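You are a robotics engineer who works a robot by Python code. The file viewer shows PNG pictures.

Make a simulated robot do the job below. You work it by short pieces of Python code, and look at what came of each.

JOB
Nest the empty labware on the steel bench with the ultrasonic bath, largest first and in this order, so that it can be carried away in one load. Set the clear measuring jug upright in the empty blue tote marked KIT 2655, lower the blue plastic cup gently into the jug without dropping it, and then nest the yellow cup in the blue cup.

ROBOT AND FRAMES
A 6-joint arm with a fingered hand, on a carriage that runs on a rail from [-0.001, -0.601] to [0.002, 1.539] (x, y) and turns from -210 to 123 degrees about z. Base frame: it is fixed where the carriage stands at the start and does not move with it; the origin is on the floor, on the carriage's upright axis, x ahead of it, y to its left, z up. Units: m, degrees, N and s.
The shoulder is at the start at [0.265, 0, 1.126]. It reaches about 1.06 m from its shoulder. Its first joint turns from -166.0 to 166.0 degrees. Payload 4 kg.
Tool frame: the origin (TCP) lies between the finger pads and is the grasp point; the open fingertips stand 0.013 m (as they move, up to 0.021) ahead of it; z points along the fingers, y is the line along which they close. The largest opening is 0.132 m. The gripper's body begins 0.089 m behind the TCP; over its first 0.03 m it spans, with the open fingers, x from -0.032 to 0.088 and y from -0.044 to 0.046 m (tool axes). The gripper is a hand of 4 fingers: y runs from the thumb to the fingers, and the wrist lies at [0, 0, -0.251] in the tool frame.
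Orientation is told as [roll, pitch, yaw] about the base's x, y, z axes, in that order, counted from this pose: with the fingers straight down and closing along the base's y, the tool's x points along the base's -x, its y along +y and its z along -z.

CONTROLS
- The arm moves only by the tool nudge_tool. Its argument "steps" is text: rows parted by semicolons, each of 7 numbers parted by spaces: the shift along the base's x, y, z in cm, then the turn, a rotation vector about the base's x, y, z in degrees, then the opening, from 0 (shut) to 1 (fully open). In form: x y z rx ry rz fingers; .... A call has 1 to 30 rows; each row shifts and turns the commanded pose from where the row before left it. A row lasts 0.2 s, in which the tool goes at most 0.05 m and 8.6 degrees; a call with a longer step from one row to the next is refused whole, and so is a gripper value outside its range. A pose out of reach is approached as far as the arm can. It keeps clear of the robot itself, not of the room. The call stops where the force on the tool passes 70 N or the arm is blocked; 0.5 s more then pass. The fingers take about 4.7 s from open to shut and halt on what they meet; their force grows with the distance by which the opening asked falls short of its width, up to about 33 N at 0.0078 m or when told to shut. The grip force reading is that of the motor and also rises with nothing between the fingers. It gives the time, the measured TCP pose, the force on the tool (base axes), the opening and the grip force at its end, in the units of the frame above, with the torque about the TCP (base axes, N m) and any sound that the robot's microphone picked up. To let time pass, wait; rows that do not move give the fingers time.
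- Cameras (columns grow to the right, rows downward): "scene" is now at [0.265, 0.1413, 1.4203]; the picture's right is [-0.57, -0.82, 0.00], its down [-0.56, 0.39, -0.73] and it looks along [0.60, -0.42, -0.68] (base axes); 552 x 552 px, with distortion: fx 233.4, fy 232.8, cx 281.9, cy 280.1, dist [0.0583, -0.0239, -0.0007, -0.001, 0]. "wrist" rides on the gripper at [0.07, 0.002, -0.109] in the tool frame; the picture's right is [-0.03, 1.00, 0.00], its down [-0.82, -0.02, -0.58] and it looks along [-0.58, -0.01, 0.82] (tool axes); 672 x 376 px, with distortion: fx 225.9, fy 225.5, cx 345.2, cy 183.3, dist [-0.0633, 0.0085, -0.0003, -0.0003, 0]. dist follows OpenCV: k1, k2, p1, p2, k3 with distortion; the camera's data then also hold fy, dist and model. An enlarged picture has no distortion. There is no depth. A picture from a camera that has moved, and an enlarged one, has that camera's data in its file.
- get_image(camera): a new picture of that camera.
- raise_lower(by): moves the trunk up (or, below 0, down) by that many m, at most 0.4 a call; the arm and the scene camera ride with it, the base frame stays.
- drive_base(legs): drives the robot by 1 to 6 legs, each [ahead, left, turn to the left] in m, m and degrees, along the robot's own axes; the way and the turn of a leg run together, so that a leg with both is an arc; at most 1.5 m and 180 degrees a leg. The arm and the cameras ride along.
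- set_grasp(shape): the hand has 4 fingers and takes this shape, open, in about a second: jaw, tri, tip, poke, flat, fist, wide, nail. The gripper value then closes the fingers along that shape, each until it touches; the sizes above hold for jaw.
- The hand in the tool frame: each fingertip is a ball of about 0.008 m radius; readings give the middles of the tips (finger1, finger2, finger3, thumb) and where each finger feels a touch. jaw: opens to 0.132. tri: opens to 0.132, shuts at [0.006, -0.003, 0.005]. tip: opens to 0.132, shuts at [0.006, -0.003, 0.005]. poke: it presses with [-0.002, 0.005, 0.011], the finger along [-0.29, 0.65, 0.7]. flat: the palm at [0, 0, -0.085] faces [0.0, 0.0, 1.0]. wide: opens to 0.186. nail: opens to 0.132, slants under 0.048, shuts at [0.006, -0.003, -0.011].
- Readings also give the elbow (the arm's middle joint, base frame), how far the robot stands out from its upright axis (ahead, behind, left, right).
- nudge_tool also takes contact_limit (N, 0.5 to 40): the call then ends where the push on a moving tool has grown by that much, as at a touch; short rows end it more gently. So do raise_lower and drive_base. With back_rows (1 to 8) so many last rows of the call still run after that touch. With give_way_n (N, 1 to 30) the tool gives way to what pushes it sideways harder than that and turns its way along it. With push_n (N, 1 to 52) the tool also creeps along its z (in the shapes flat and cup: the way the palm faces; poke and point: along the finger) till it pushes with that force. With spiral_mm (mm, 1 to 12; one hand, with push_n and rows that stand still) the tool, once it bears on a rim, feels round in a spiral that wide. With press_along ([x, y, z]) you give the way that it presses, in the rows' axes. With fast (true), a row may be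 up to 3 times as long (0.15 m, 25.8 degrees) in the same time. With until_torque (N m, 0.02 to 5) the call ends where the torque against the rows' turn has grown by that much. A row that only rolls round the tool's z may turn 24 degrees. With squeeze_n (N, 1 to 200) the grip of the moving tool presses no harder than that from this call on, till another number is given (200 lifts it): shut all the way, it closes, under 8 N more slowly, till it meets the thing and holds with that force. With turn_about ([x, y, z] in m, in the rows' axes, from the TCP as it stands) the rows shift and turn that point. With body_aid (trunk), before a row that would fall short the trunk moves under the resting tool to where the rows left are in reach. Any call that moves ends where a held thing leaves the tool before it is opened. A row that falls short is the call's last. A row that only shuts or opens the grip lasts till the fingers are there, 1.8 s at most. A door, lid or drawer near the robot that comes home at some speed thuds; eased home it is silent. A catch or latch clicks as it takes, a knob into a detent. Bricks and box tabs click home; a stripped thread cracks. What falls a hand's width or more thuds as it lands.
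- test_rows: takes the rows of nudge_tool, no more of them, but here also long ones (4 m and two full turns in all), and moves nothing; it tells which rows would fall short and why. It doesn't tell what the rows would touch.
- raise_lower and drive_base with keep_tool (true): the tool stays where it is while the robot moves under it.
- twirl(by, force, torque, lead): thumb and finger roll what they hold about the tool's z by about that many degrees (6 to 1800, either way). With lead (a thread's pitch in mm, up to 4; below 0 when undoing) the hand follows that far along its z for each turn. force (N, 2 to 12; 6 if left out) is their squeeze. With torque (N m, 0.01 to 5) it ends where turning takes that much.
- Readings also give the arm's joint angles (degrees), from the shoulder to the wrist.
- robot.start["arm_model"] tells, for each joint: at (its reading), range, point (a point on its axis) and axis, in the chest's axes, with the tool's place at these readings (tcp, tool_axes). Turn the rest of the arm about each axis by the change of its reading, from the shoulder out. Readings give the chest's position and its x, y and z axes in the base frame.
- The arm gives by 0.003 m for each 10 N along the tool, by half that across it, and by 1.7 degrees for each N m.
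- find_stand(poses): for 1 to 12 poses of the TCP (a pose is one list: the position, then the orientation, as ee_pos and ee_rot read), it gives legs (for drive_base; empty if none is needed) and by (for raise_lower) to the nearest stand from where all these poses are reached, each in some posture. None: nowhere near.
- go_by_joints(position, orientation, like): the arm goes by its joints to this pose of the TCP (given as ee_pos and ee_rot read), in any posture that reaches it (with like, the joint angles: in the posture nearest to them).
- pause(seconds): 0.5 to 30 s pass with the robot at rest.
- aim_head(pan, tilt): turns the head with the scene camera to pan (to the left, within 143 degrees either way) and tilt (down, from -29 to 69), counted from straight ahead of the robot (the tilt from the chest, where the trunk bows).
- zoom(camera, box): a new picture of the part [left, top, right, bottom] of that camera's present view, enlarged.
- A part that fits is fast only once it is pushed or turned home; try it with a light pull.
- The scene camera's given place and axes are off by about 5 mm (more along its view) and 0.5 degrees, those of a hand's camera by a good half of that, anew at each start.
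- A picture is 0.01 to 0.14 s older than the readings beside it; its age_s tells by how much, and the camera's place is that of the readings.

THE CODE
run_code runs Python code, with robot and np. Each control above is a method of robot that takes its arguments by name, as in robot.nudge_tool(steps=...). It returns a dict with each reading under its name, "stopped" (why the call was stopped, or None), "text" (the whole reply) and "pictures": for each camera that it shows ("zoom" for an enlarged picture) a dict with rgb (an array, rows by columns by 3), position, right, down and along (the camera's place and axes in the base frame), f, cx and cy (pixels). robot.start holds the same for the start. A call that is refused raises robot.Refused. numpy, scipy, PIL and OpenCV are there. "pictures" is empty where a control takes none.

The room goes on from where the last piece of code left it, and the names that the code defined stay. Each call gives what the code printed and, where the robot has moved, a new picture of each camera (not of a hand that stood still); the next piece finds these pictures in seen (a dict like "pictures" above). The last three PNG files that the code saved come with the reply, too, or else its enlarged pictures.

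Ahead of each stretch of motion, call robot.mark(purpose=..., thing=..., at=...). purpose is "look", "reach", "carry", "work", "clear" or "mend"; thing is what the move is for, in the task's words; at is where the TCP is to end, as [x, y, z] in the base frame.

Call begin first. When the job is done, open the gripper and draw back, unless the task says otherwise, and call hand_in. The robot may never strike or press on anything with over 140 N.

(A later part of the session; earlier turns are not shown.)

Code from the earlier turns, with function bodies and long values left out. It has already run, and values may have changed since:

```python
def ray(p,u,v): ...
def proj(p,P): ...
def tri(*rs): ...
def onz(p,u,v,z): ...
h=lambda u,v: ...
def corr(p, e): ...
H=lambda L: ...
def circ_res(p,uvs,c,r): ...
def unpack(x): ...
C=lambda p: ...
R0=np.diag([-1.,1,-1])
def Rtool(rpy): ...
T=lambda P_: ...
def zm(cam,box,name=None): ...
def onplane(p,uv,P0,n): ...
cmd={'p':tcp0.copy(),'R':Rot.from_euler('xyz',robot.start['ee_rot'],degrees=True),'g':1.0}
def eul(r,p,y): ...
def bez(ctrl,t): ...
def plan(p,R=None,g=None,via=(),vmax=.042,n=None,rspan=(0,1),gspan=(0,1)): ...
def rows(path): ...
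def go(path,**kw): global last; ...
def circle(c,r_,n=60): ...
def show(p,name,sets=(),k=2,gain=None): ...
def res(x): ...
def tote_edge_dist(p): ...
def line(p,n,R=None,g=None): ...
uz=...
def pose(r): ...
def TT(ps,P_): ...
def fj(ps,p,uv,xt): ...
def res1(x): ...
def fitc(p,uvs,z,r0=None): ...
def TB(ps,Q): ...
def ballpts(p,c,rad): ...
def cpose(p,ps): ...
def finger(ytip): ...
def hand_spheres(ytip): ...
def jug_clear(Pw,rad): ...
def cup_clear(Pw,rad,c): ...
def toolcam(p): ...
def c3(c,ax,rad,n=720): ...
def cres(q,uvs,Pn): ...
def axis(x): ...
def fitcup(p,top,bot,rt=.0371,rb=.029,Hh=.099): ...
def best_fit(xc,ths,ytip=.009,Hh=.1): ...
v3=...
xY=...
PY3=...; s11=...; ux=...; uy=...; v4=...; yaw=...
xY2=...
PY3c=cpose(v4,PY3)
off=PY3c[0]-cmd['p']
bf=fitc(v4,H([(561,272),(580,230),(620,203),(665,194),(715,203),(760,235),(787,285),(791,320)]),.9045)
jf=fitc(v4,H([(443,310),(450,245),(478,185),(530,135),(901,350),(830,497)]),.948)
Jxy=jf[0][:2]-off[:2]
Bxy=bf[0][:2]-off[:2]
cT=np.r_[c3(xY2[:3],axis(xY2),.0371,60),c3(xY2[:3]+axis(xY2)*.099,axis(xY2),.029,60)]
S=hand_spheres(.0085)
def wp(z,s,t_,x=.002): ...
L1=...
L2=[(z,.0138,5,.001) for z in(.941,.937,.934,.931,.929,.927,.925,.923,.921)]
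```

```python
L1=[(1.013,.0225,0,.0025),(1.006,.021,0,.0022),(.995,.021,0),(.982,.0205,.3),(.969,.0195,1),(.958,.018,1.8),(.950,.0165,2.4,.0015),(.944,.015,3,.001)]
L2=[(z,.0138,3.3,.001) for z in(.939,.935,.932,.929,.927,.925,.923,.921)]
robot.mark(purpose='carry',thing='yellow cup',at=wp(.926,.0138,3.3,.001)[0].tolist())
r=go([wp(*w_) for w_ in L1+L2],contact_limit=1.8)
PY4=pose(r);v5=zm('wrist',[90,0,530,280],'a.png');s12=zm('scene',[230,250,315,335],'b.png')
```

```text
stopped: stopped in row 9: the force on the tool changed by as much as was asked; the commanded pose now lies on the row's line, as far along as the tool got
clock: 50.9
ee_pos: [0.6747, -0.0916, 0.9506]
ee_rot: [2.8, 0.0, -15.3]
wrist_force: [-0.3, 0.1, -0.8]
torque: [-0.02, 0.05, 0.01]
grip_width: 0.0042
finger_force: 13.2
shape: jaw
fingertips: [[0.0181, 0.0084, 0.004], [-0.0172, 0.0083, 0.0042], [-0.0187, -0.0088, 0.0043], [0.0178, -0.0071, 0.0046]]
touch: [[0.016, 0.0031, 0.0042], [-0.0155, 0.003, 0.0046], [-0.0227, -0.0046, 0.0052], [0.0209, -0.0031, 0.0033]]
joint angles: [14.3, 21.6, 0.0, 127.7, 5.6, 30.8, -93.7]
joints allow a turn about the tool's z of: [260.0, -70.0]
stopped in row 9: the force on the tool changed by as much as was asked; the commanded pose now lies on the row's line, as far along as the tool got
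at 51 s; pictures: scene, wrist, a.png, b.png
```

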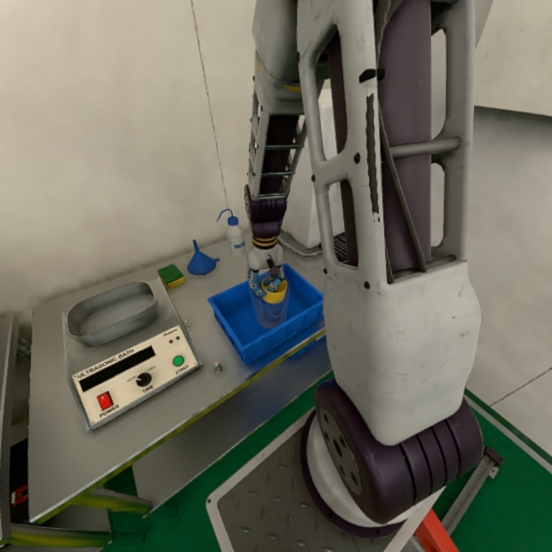

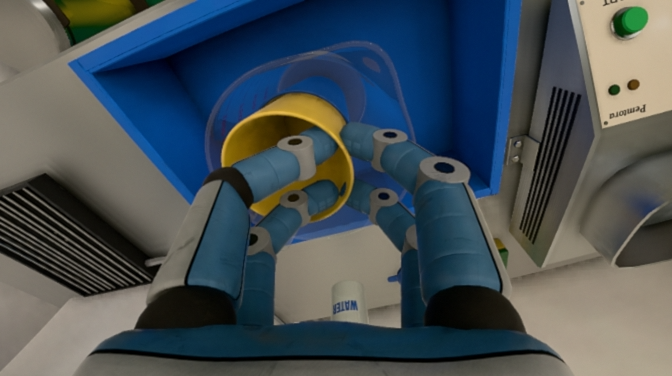

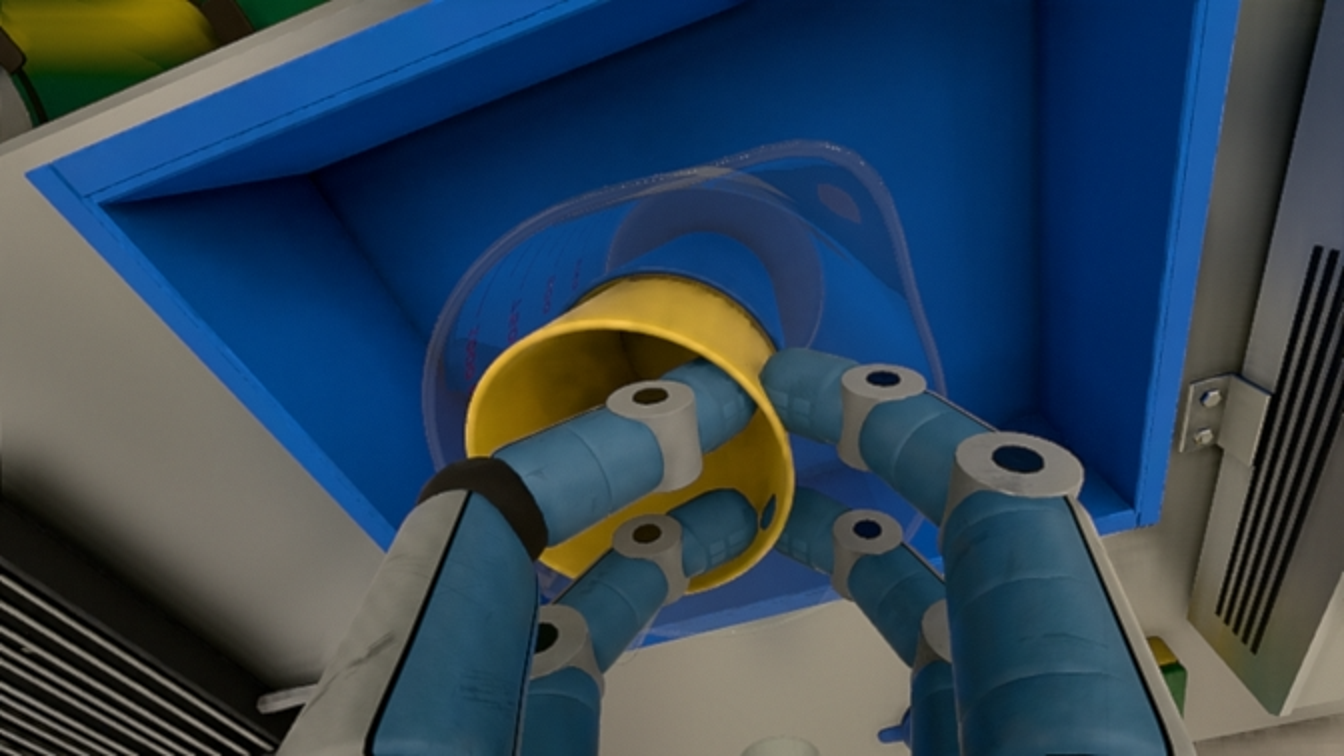

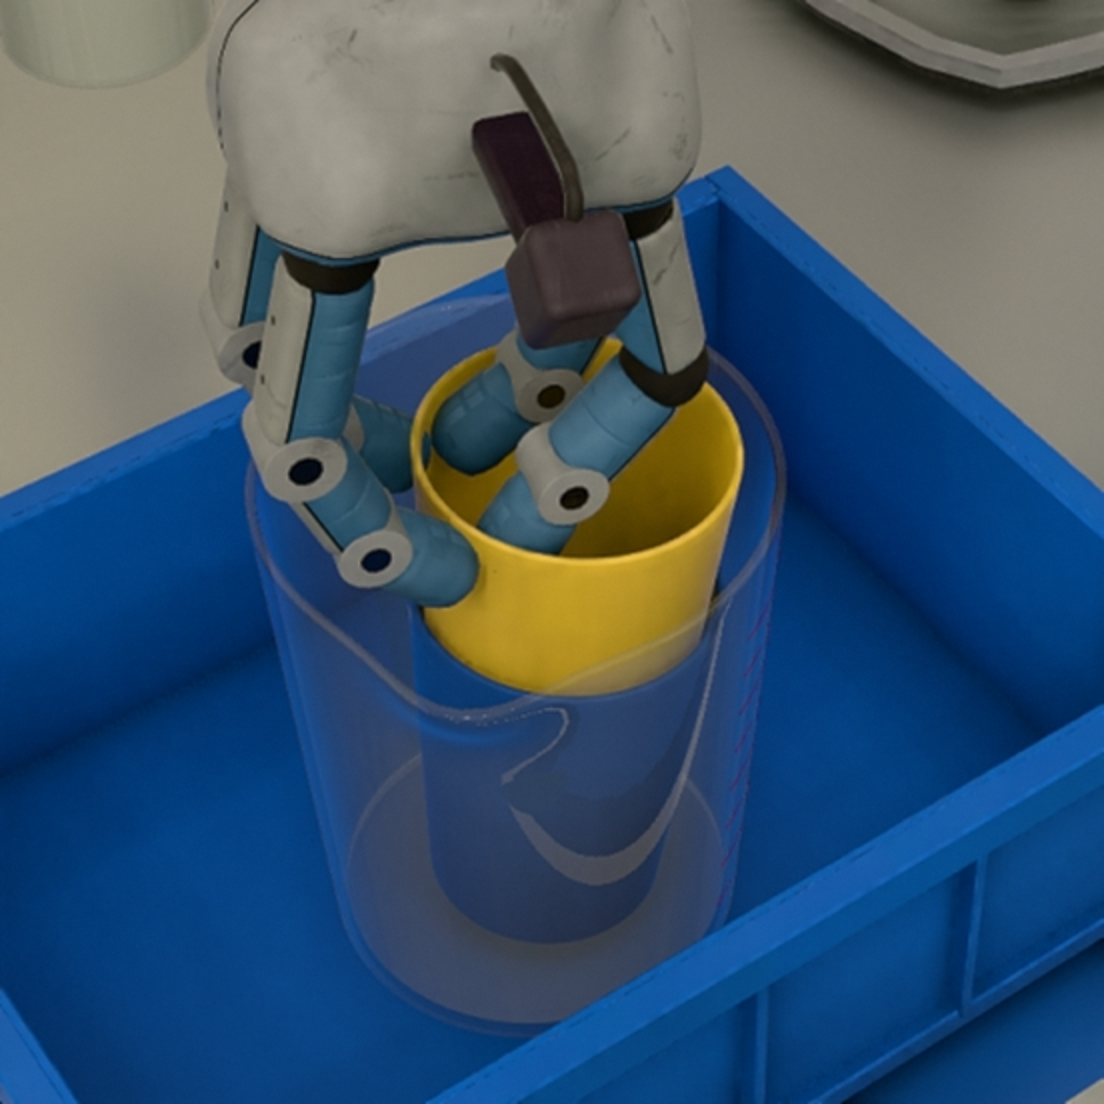

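```python
PY4c=cpose(v5,PY4);print(PY4c[0])
cmd['p']=PY4c[0]-off;cmd['R']=eul(2.7,0,yaw);print('s',(cmd['p'][:2]-Jxy)@uy[:2],(cmd['p'][:2]-Jxy)@ux[:2])
L3=[(.950,.016,1.5,.0012),(.950,.0158,.4,.0012),(.948,.0155,0,.001),(.945,.0153,-.2,.001),(.942,.0151,-.3,.001),(.939,.015,-.4,.001)]+[(z,.0146,-.4,.001) for z in (.936,.933,.930,.927,.924)]
robot.mark(purpose='carry',thing='yellow cup',at=wp(*L3[-2])[0].tolist())
r=go([wp(*w_) for w_ in L3],contact_limit=2.2)
PY5=pose(r);v6=zm('wrist',[90,0,530,280],'a.png');s13=zm('scene',[230,250,315,335],'b.png');print(cpose(v6,PY5)[0])
```

```text
[ 0.676  -0.0921  0.9499]
s 0.016355990218628578 0.0007630312464949983
stopped: stopped in row 5: the force on the tool changed by as much as was asked; the commanded pose now lies on the row's line, as far along as the tool got
clock: 52.5
ee_pos: [0.6747, -0.0922, 0.9492]
ee_rot: [0.5, 0.1, -15.4]
wrist_force: [0.1, 0.1, -0.3]
torque: [-0.01, 0.0, 0.01]
grip_width: 0.0042
finger_force: 12.7
shape: jaw
fingertips: [[0.0181, 0.0084, 0.004], [-0.0172, 0.0083, 0.0042], [-0.0187, -0.0088, 0.0043], [0.0178, -0.0071, 0.0046]]
touch: [[0.0159, 0.0026, 0.0044], [-0.0164, 0.0024, 0.0041], [-0.024, -0.0056, 0.0057], [0.0219, -0.0029, 0.0037]]
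joint angles: [12.9, 21.9, 0.0, 127.6, 0.8, 30.5, -88.2]
joints allow a turn about the tool's z of: [260.0, -80.0]
stopped in row 5: the force on the tool changed by as much as was asked; the commanded pose now lies on the row's line, as far along as the tool got
[ 0.6757 -0.0922  0.9475]
at 52 s; pictures: scene, wrist, a.png, b.png
```

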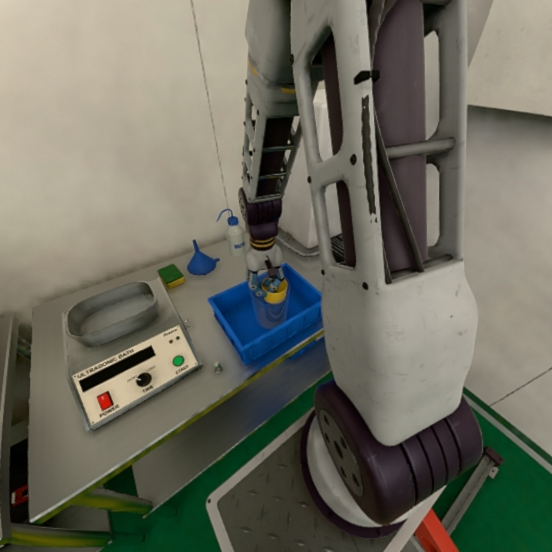

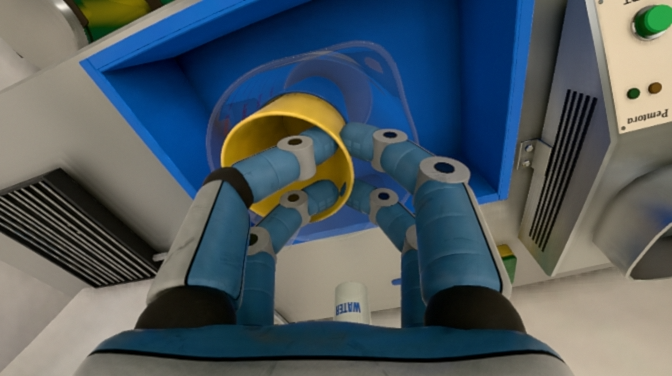

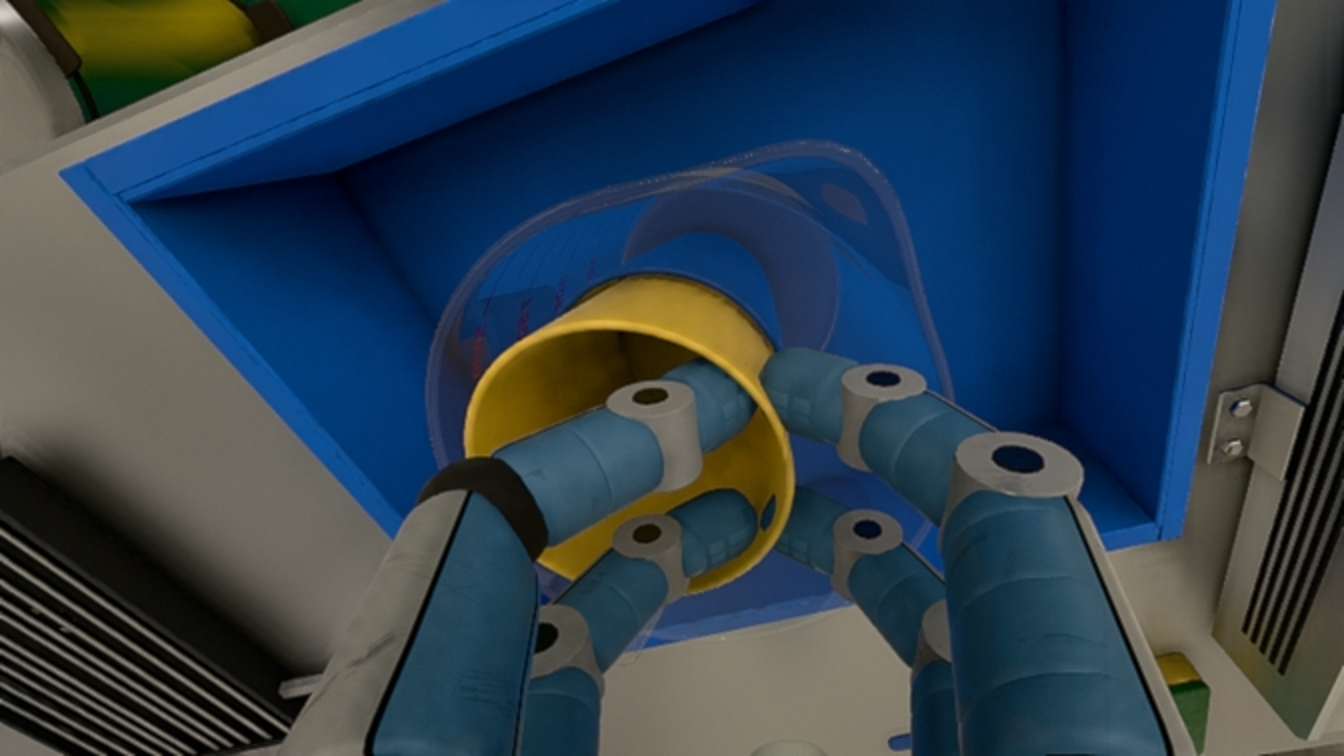

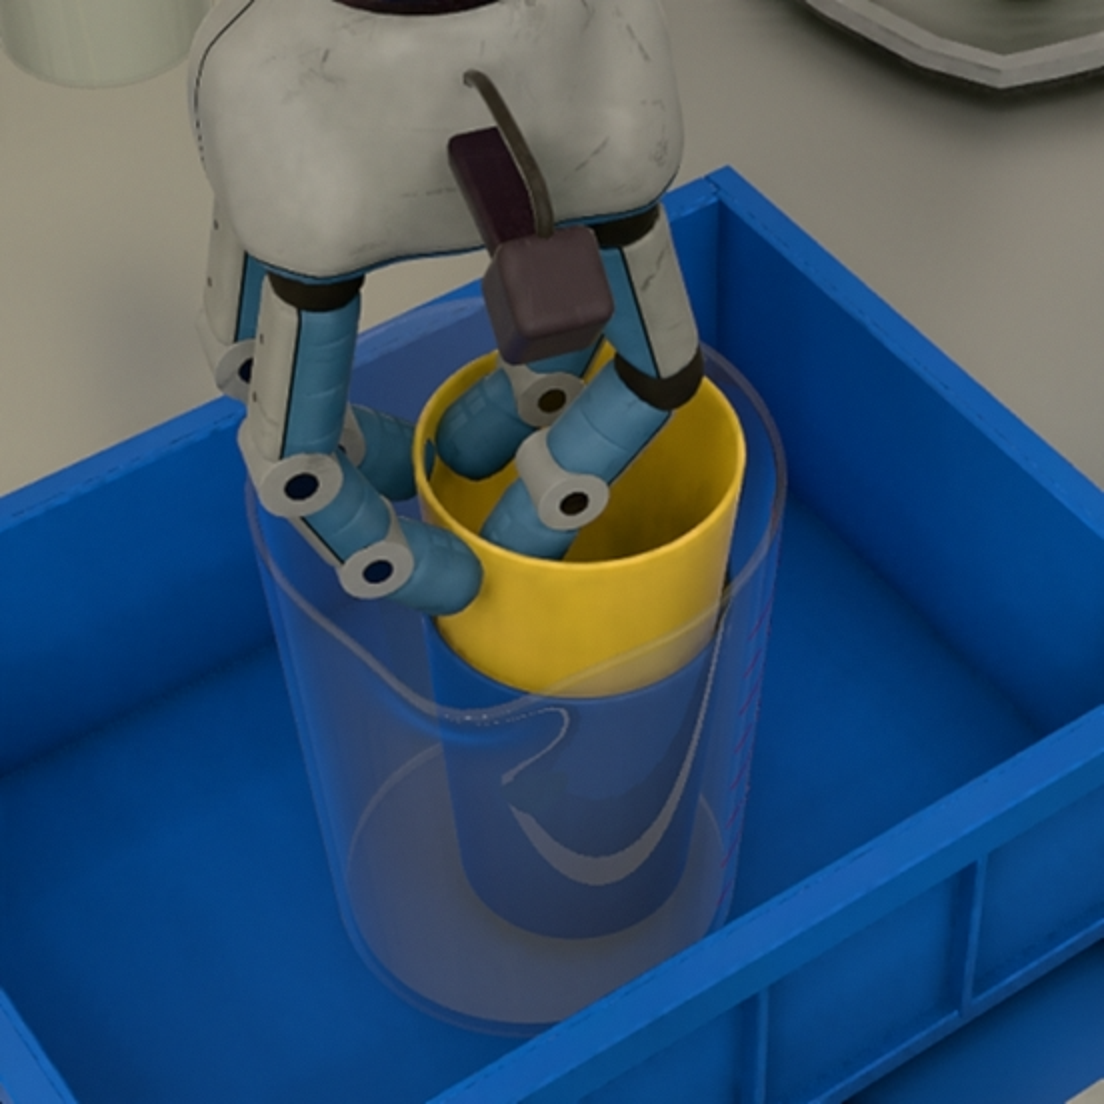

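```python
xY3=fitcup(v6,H([(464,435),(473,388),(505,348),(555,322),(605,316),(665,325),(720,352),(765,393),(796,475),(787,525),(755,567),(700,592),(555,570)]),[])
v7=zm('wrist',[225,65,375,150],'a.png')
PY5c=cpose(v6,PY5)
print(TB(PY5c,xY3[:3]))
show(s13,'b.png',[TB(PY5c,c3(xY2[:3]+axis(xY2)*d,axis(xY2),rr,60)) for d,rr in ((0,.0371),(.044,.0371),(.143,.029))])
```

```text
rim centre (tool) [ 0.0014 -0.0296 -0.0054] tilt [-1.6453 -0.3628] res 0.4052114646450201
[[ 0.6665 -0.1204  0.9526]]
at 52 s; pictures: a.png, b.png
```

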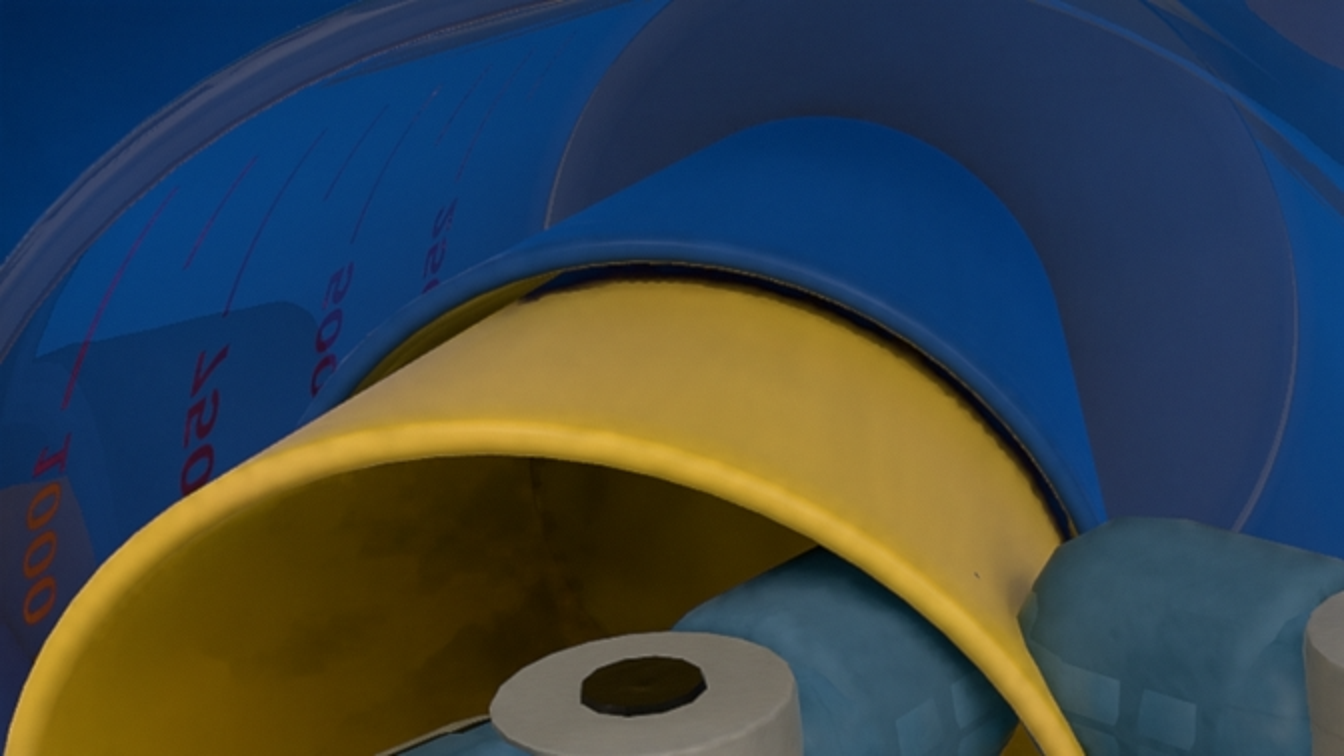

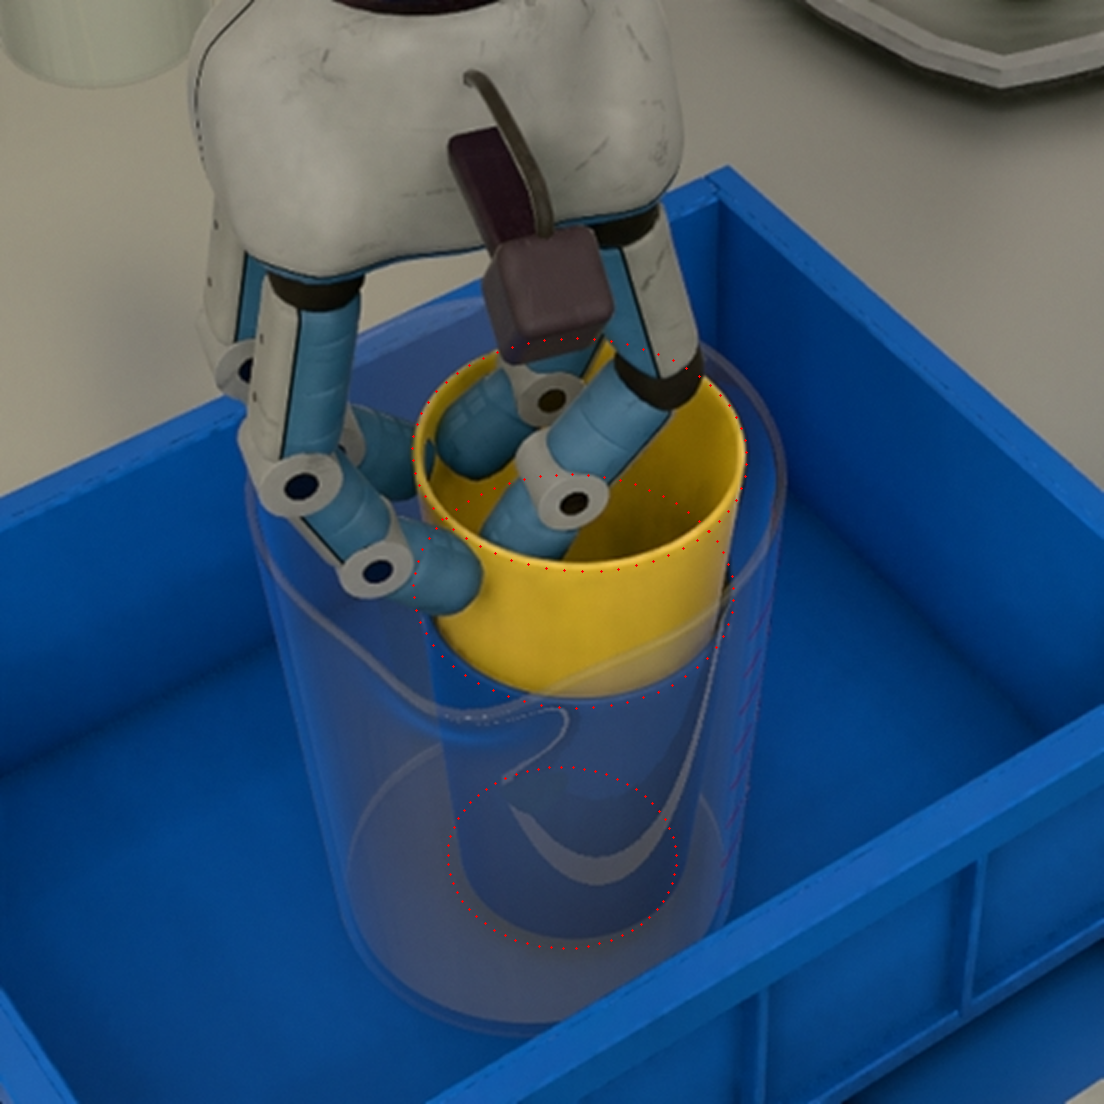

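```python
p0=cmd['p'].copy();Rr=cmd['R']
end=p0+np.array([-.02,.02,.16])
robot.mark(purpose='clear',thing='yellow cup',at=end.tolist())
pth=[(p0+uy*.0002,Rr,.06),(p0+uy*.0005,Rr,.12),(p0+uy*.001,Rr,.12)]
pth+=[(p0+uy*.001+uz*z,Rr,.12) for z in (.002,.008,.018,.033)]
pth+=[(p0+np.array([-a,a,z]),Rr,1) for a,z in ((.001,.052),(.004,.074),(.008,.096),(.012,.117),(.016,.135),(.0185,.149),(.0197,.157),(.02,.16))]
pth+=[(end,Rr,1)]
r=go(pth);PF=pose(r);f1=zm('wrist',[150,0,470,190],'a.png');f2=zm('scene',[195,235,345,385],'b.png');f3=zm('scene',[230,250,315,335],'c.png')
```

```text
stopped: None
clock: 56.7
ee_pos: [0.6547, -0.0716, 1.108]
ee_rot: [0.6, 0.1, -15.4]
wrist_force: [0.4, -0.7, -0.4]
torque: [0.03, 0.01, 0.02]
grip_width: 0.1319
finger_force: 0.1
shape: jaw
fingertips: [[0.0186, 0.0731, 0.006], [-0.0175, 0.0739, 0.0058], [-0.0185, -0.0742, 0.0053], [0.0197, -0.0741, 0.0049]]
joint angles: [10.7, 3.7, 0.0, 122.0, 0.6, 54.4, -85.6]
joints allow a turn about the tool's z of: [250.0, -80.0]
at 57 s; pictures: scene, wrist, a.png, b.png, c.png
```

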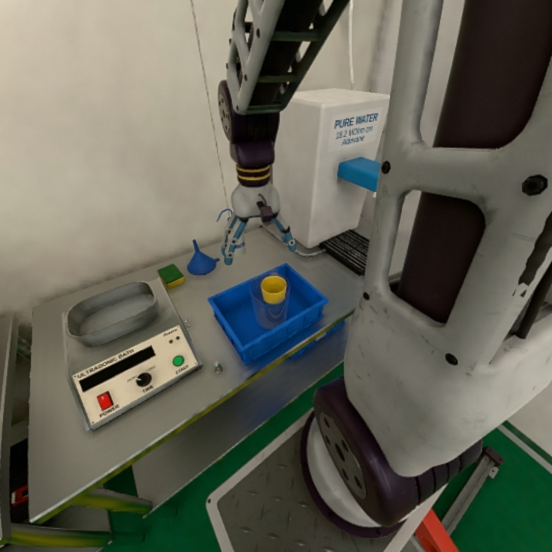

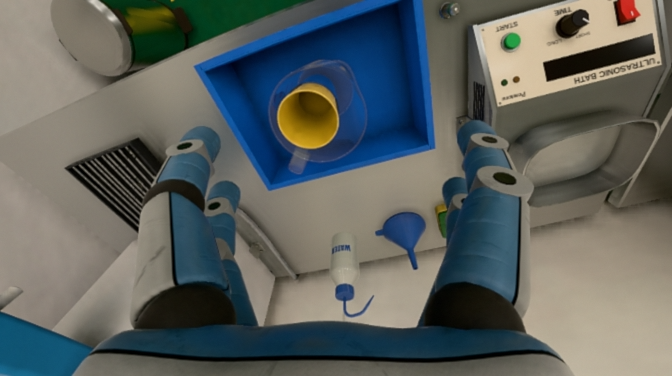

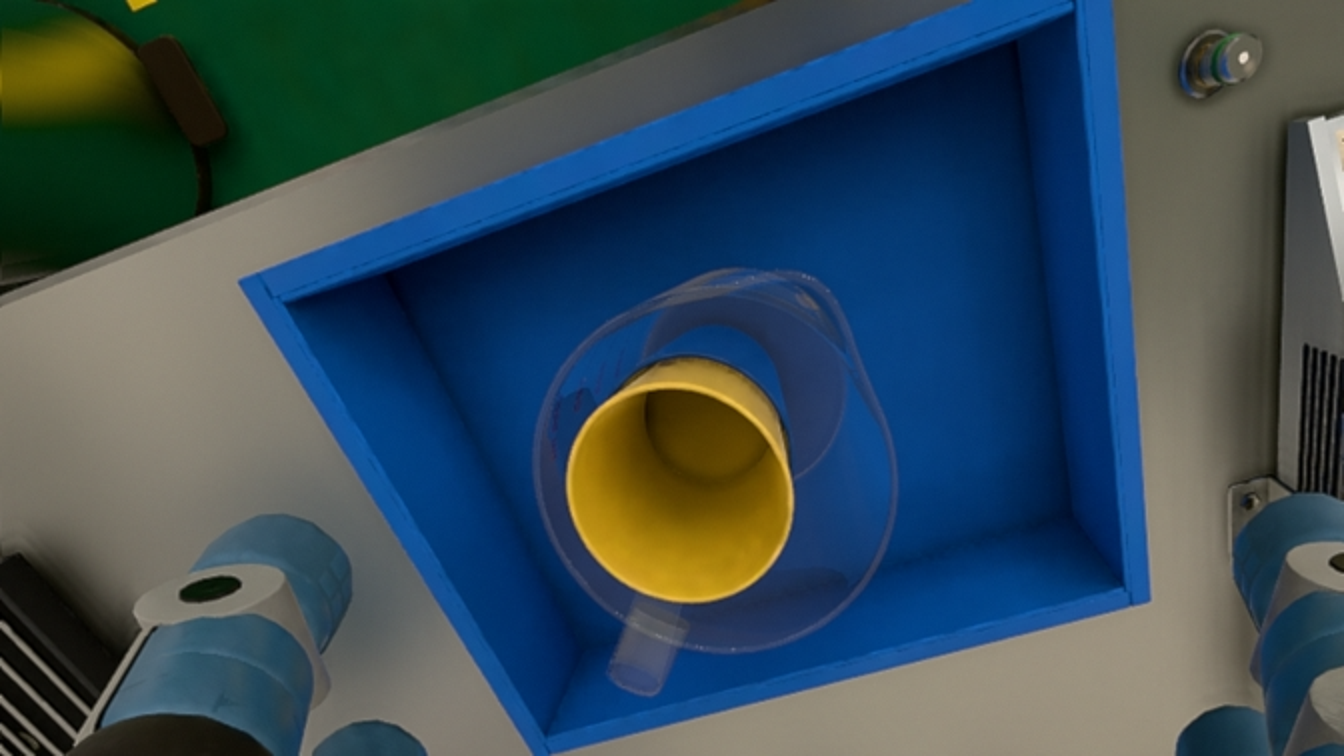

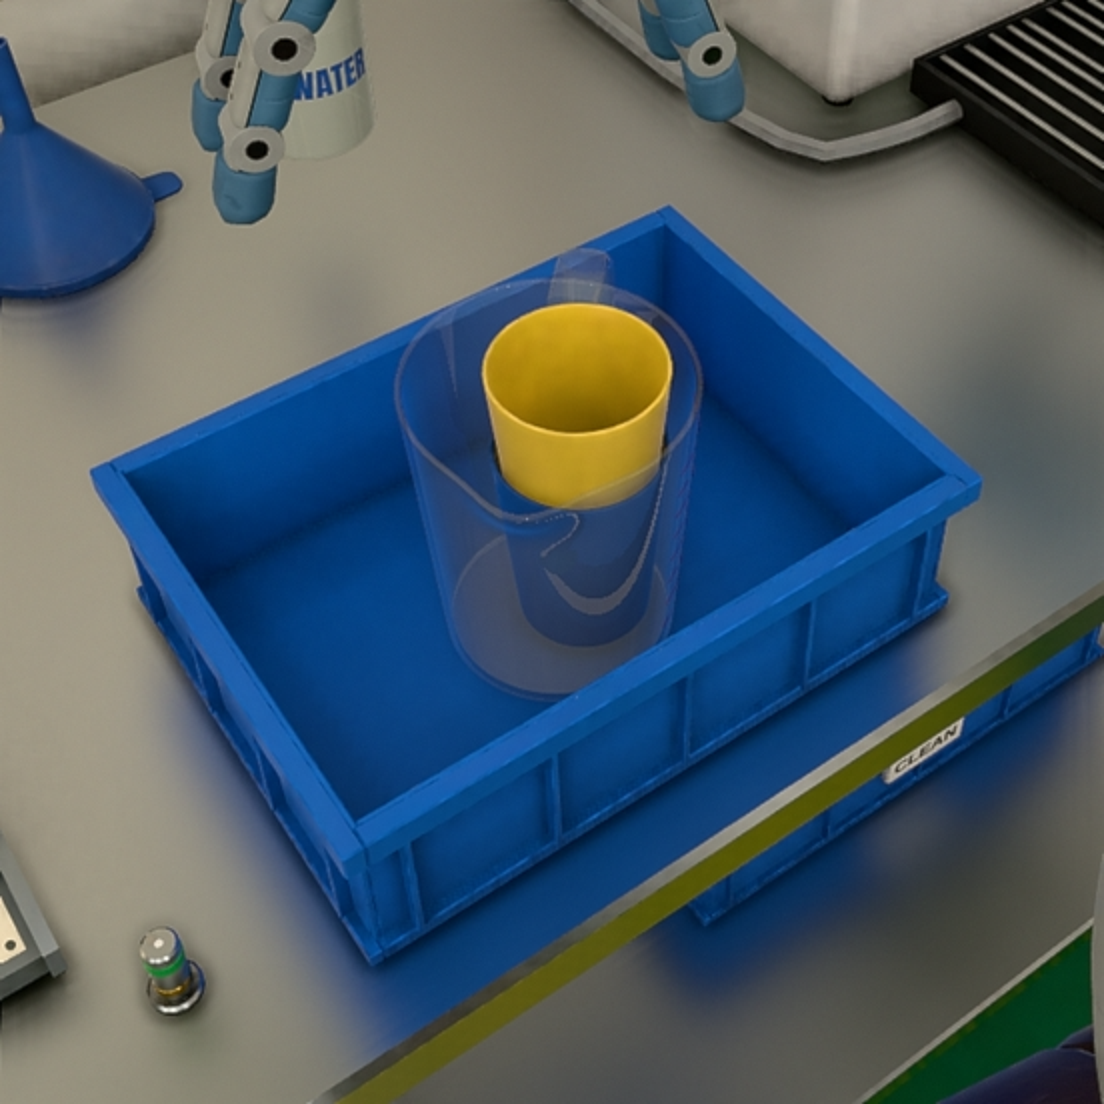

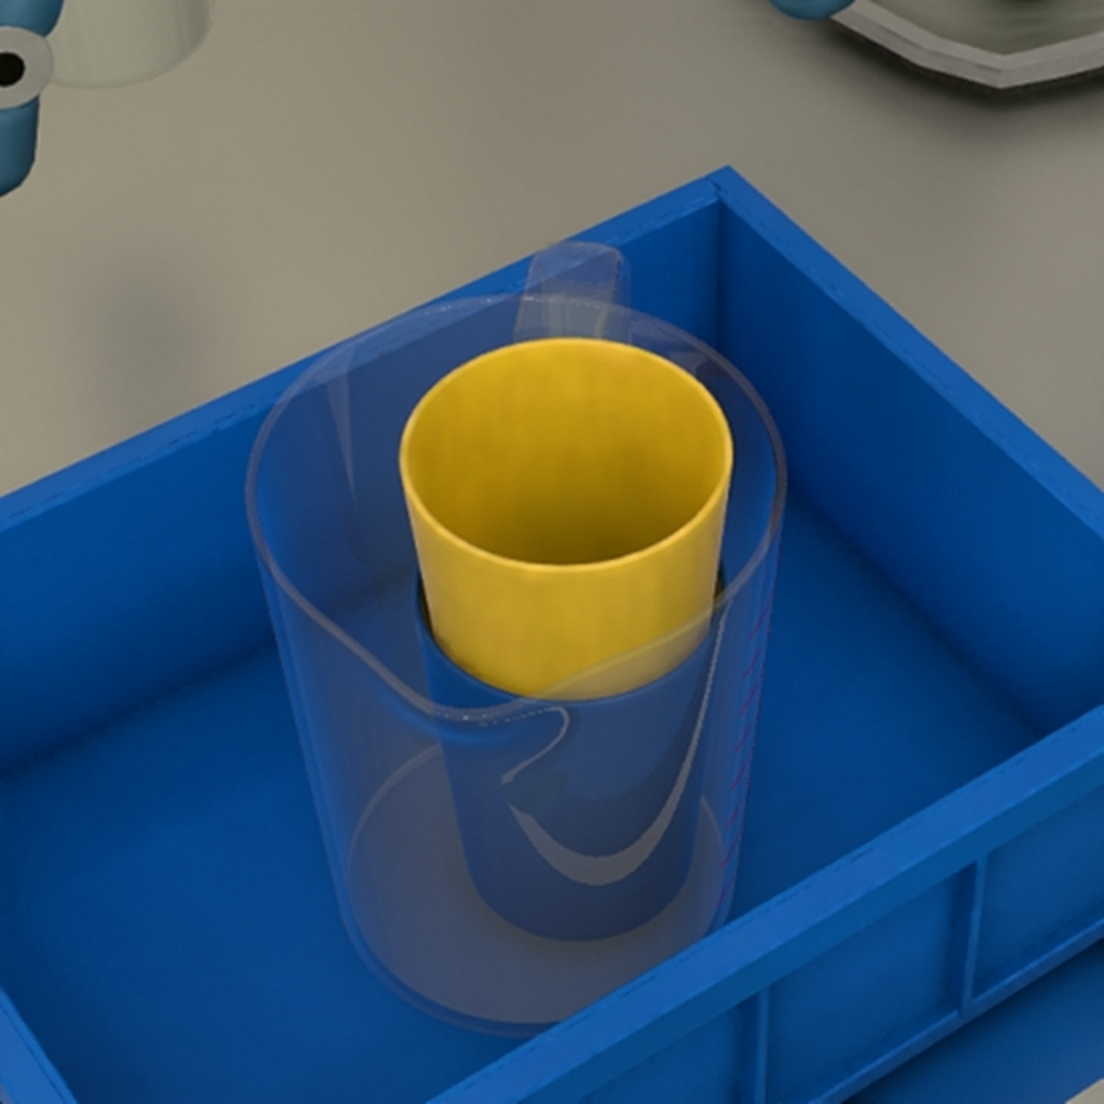

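Request:
hand_in()

```text
Handed in.
```

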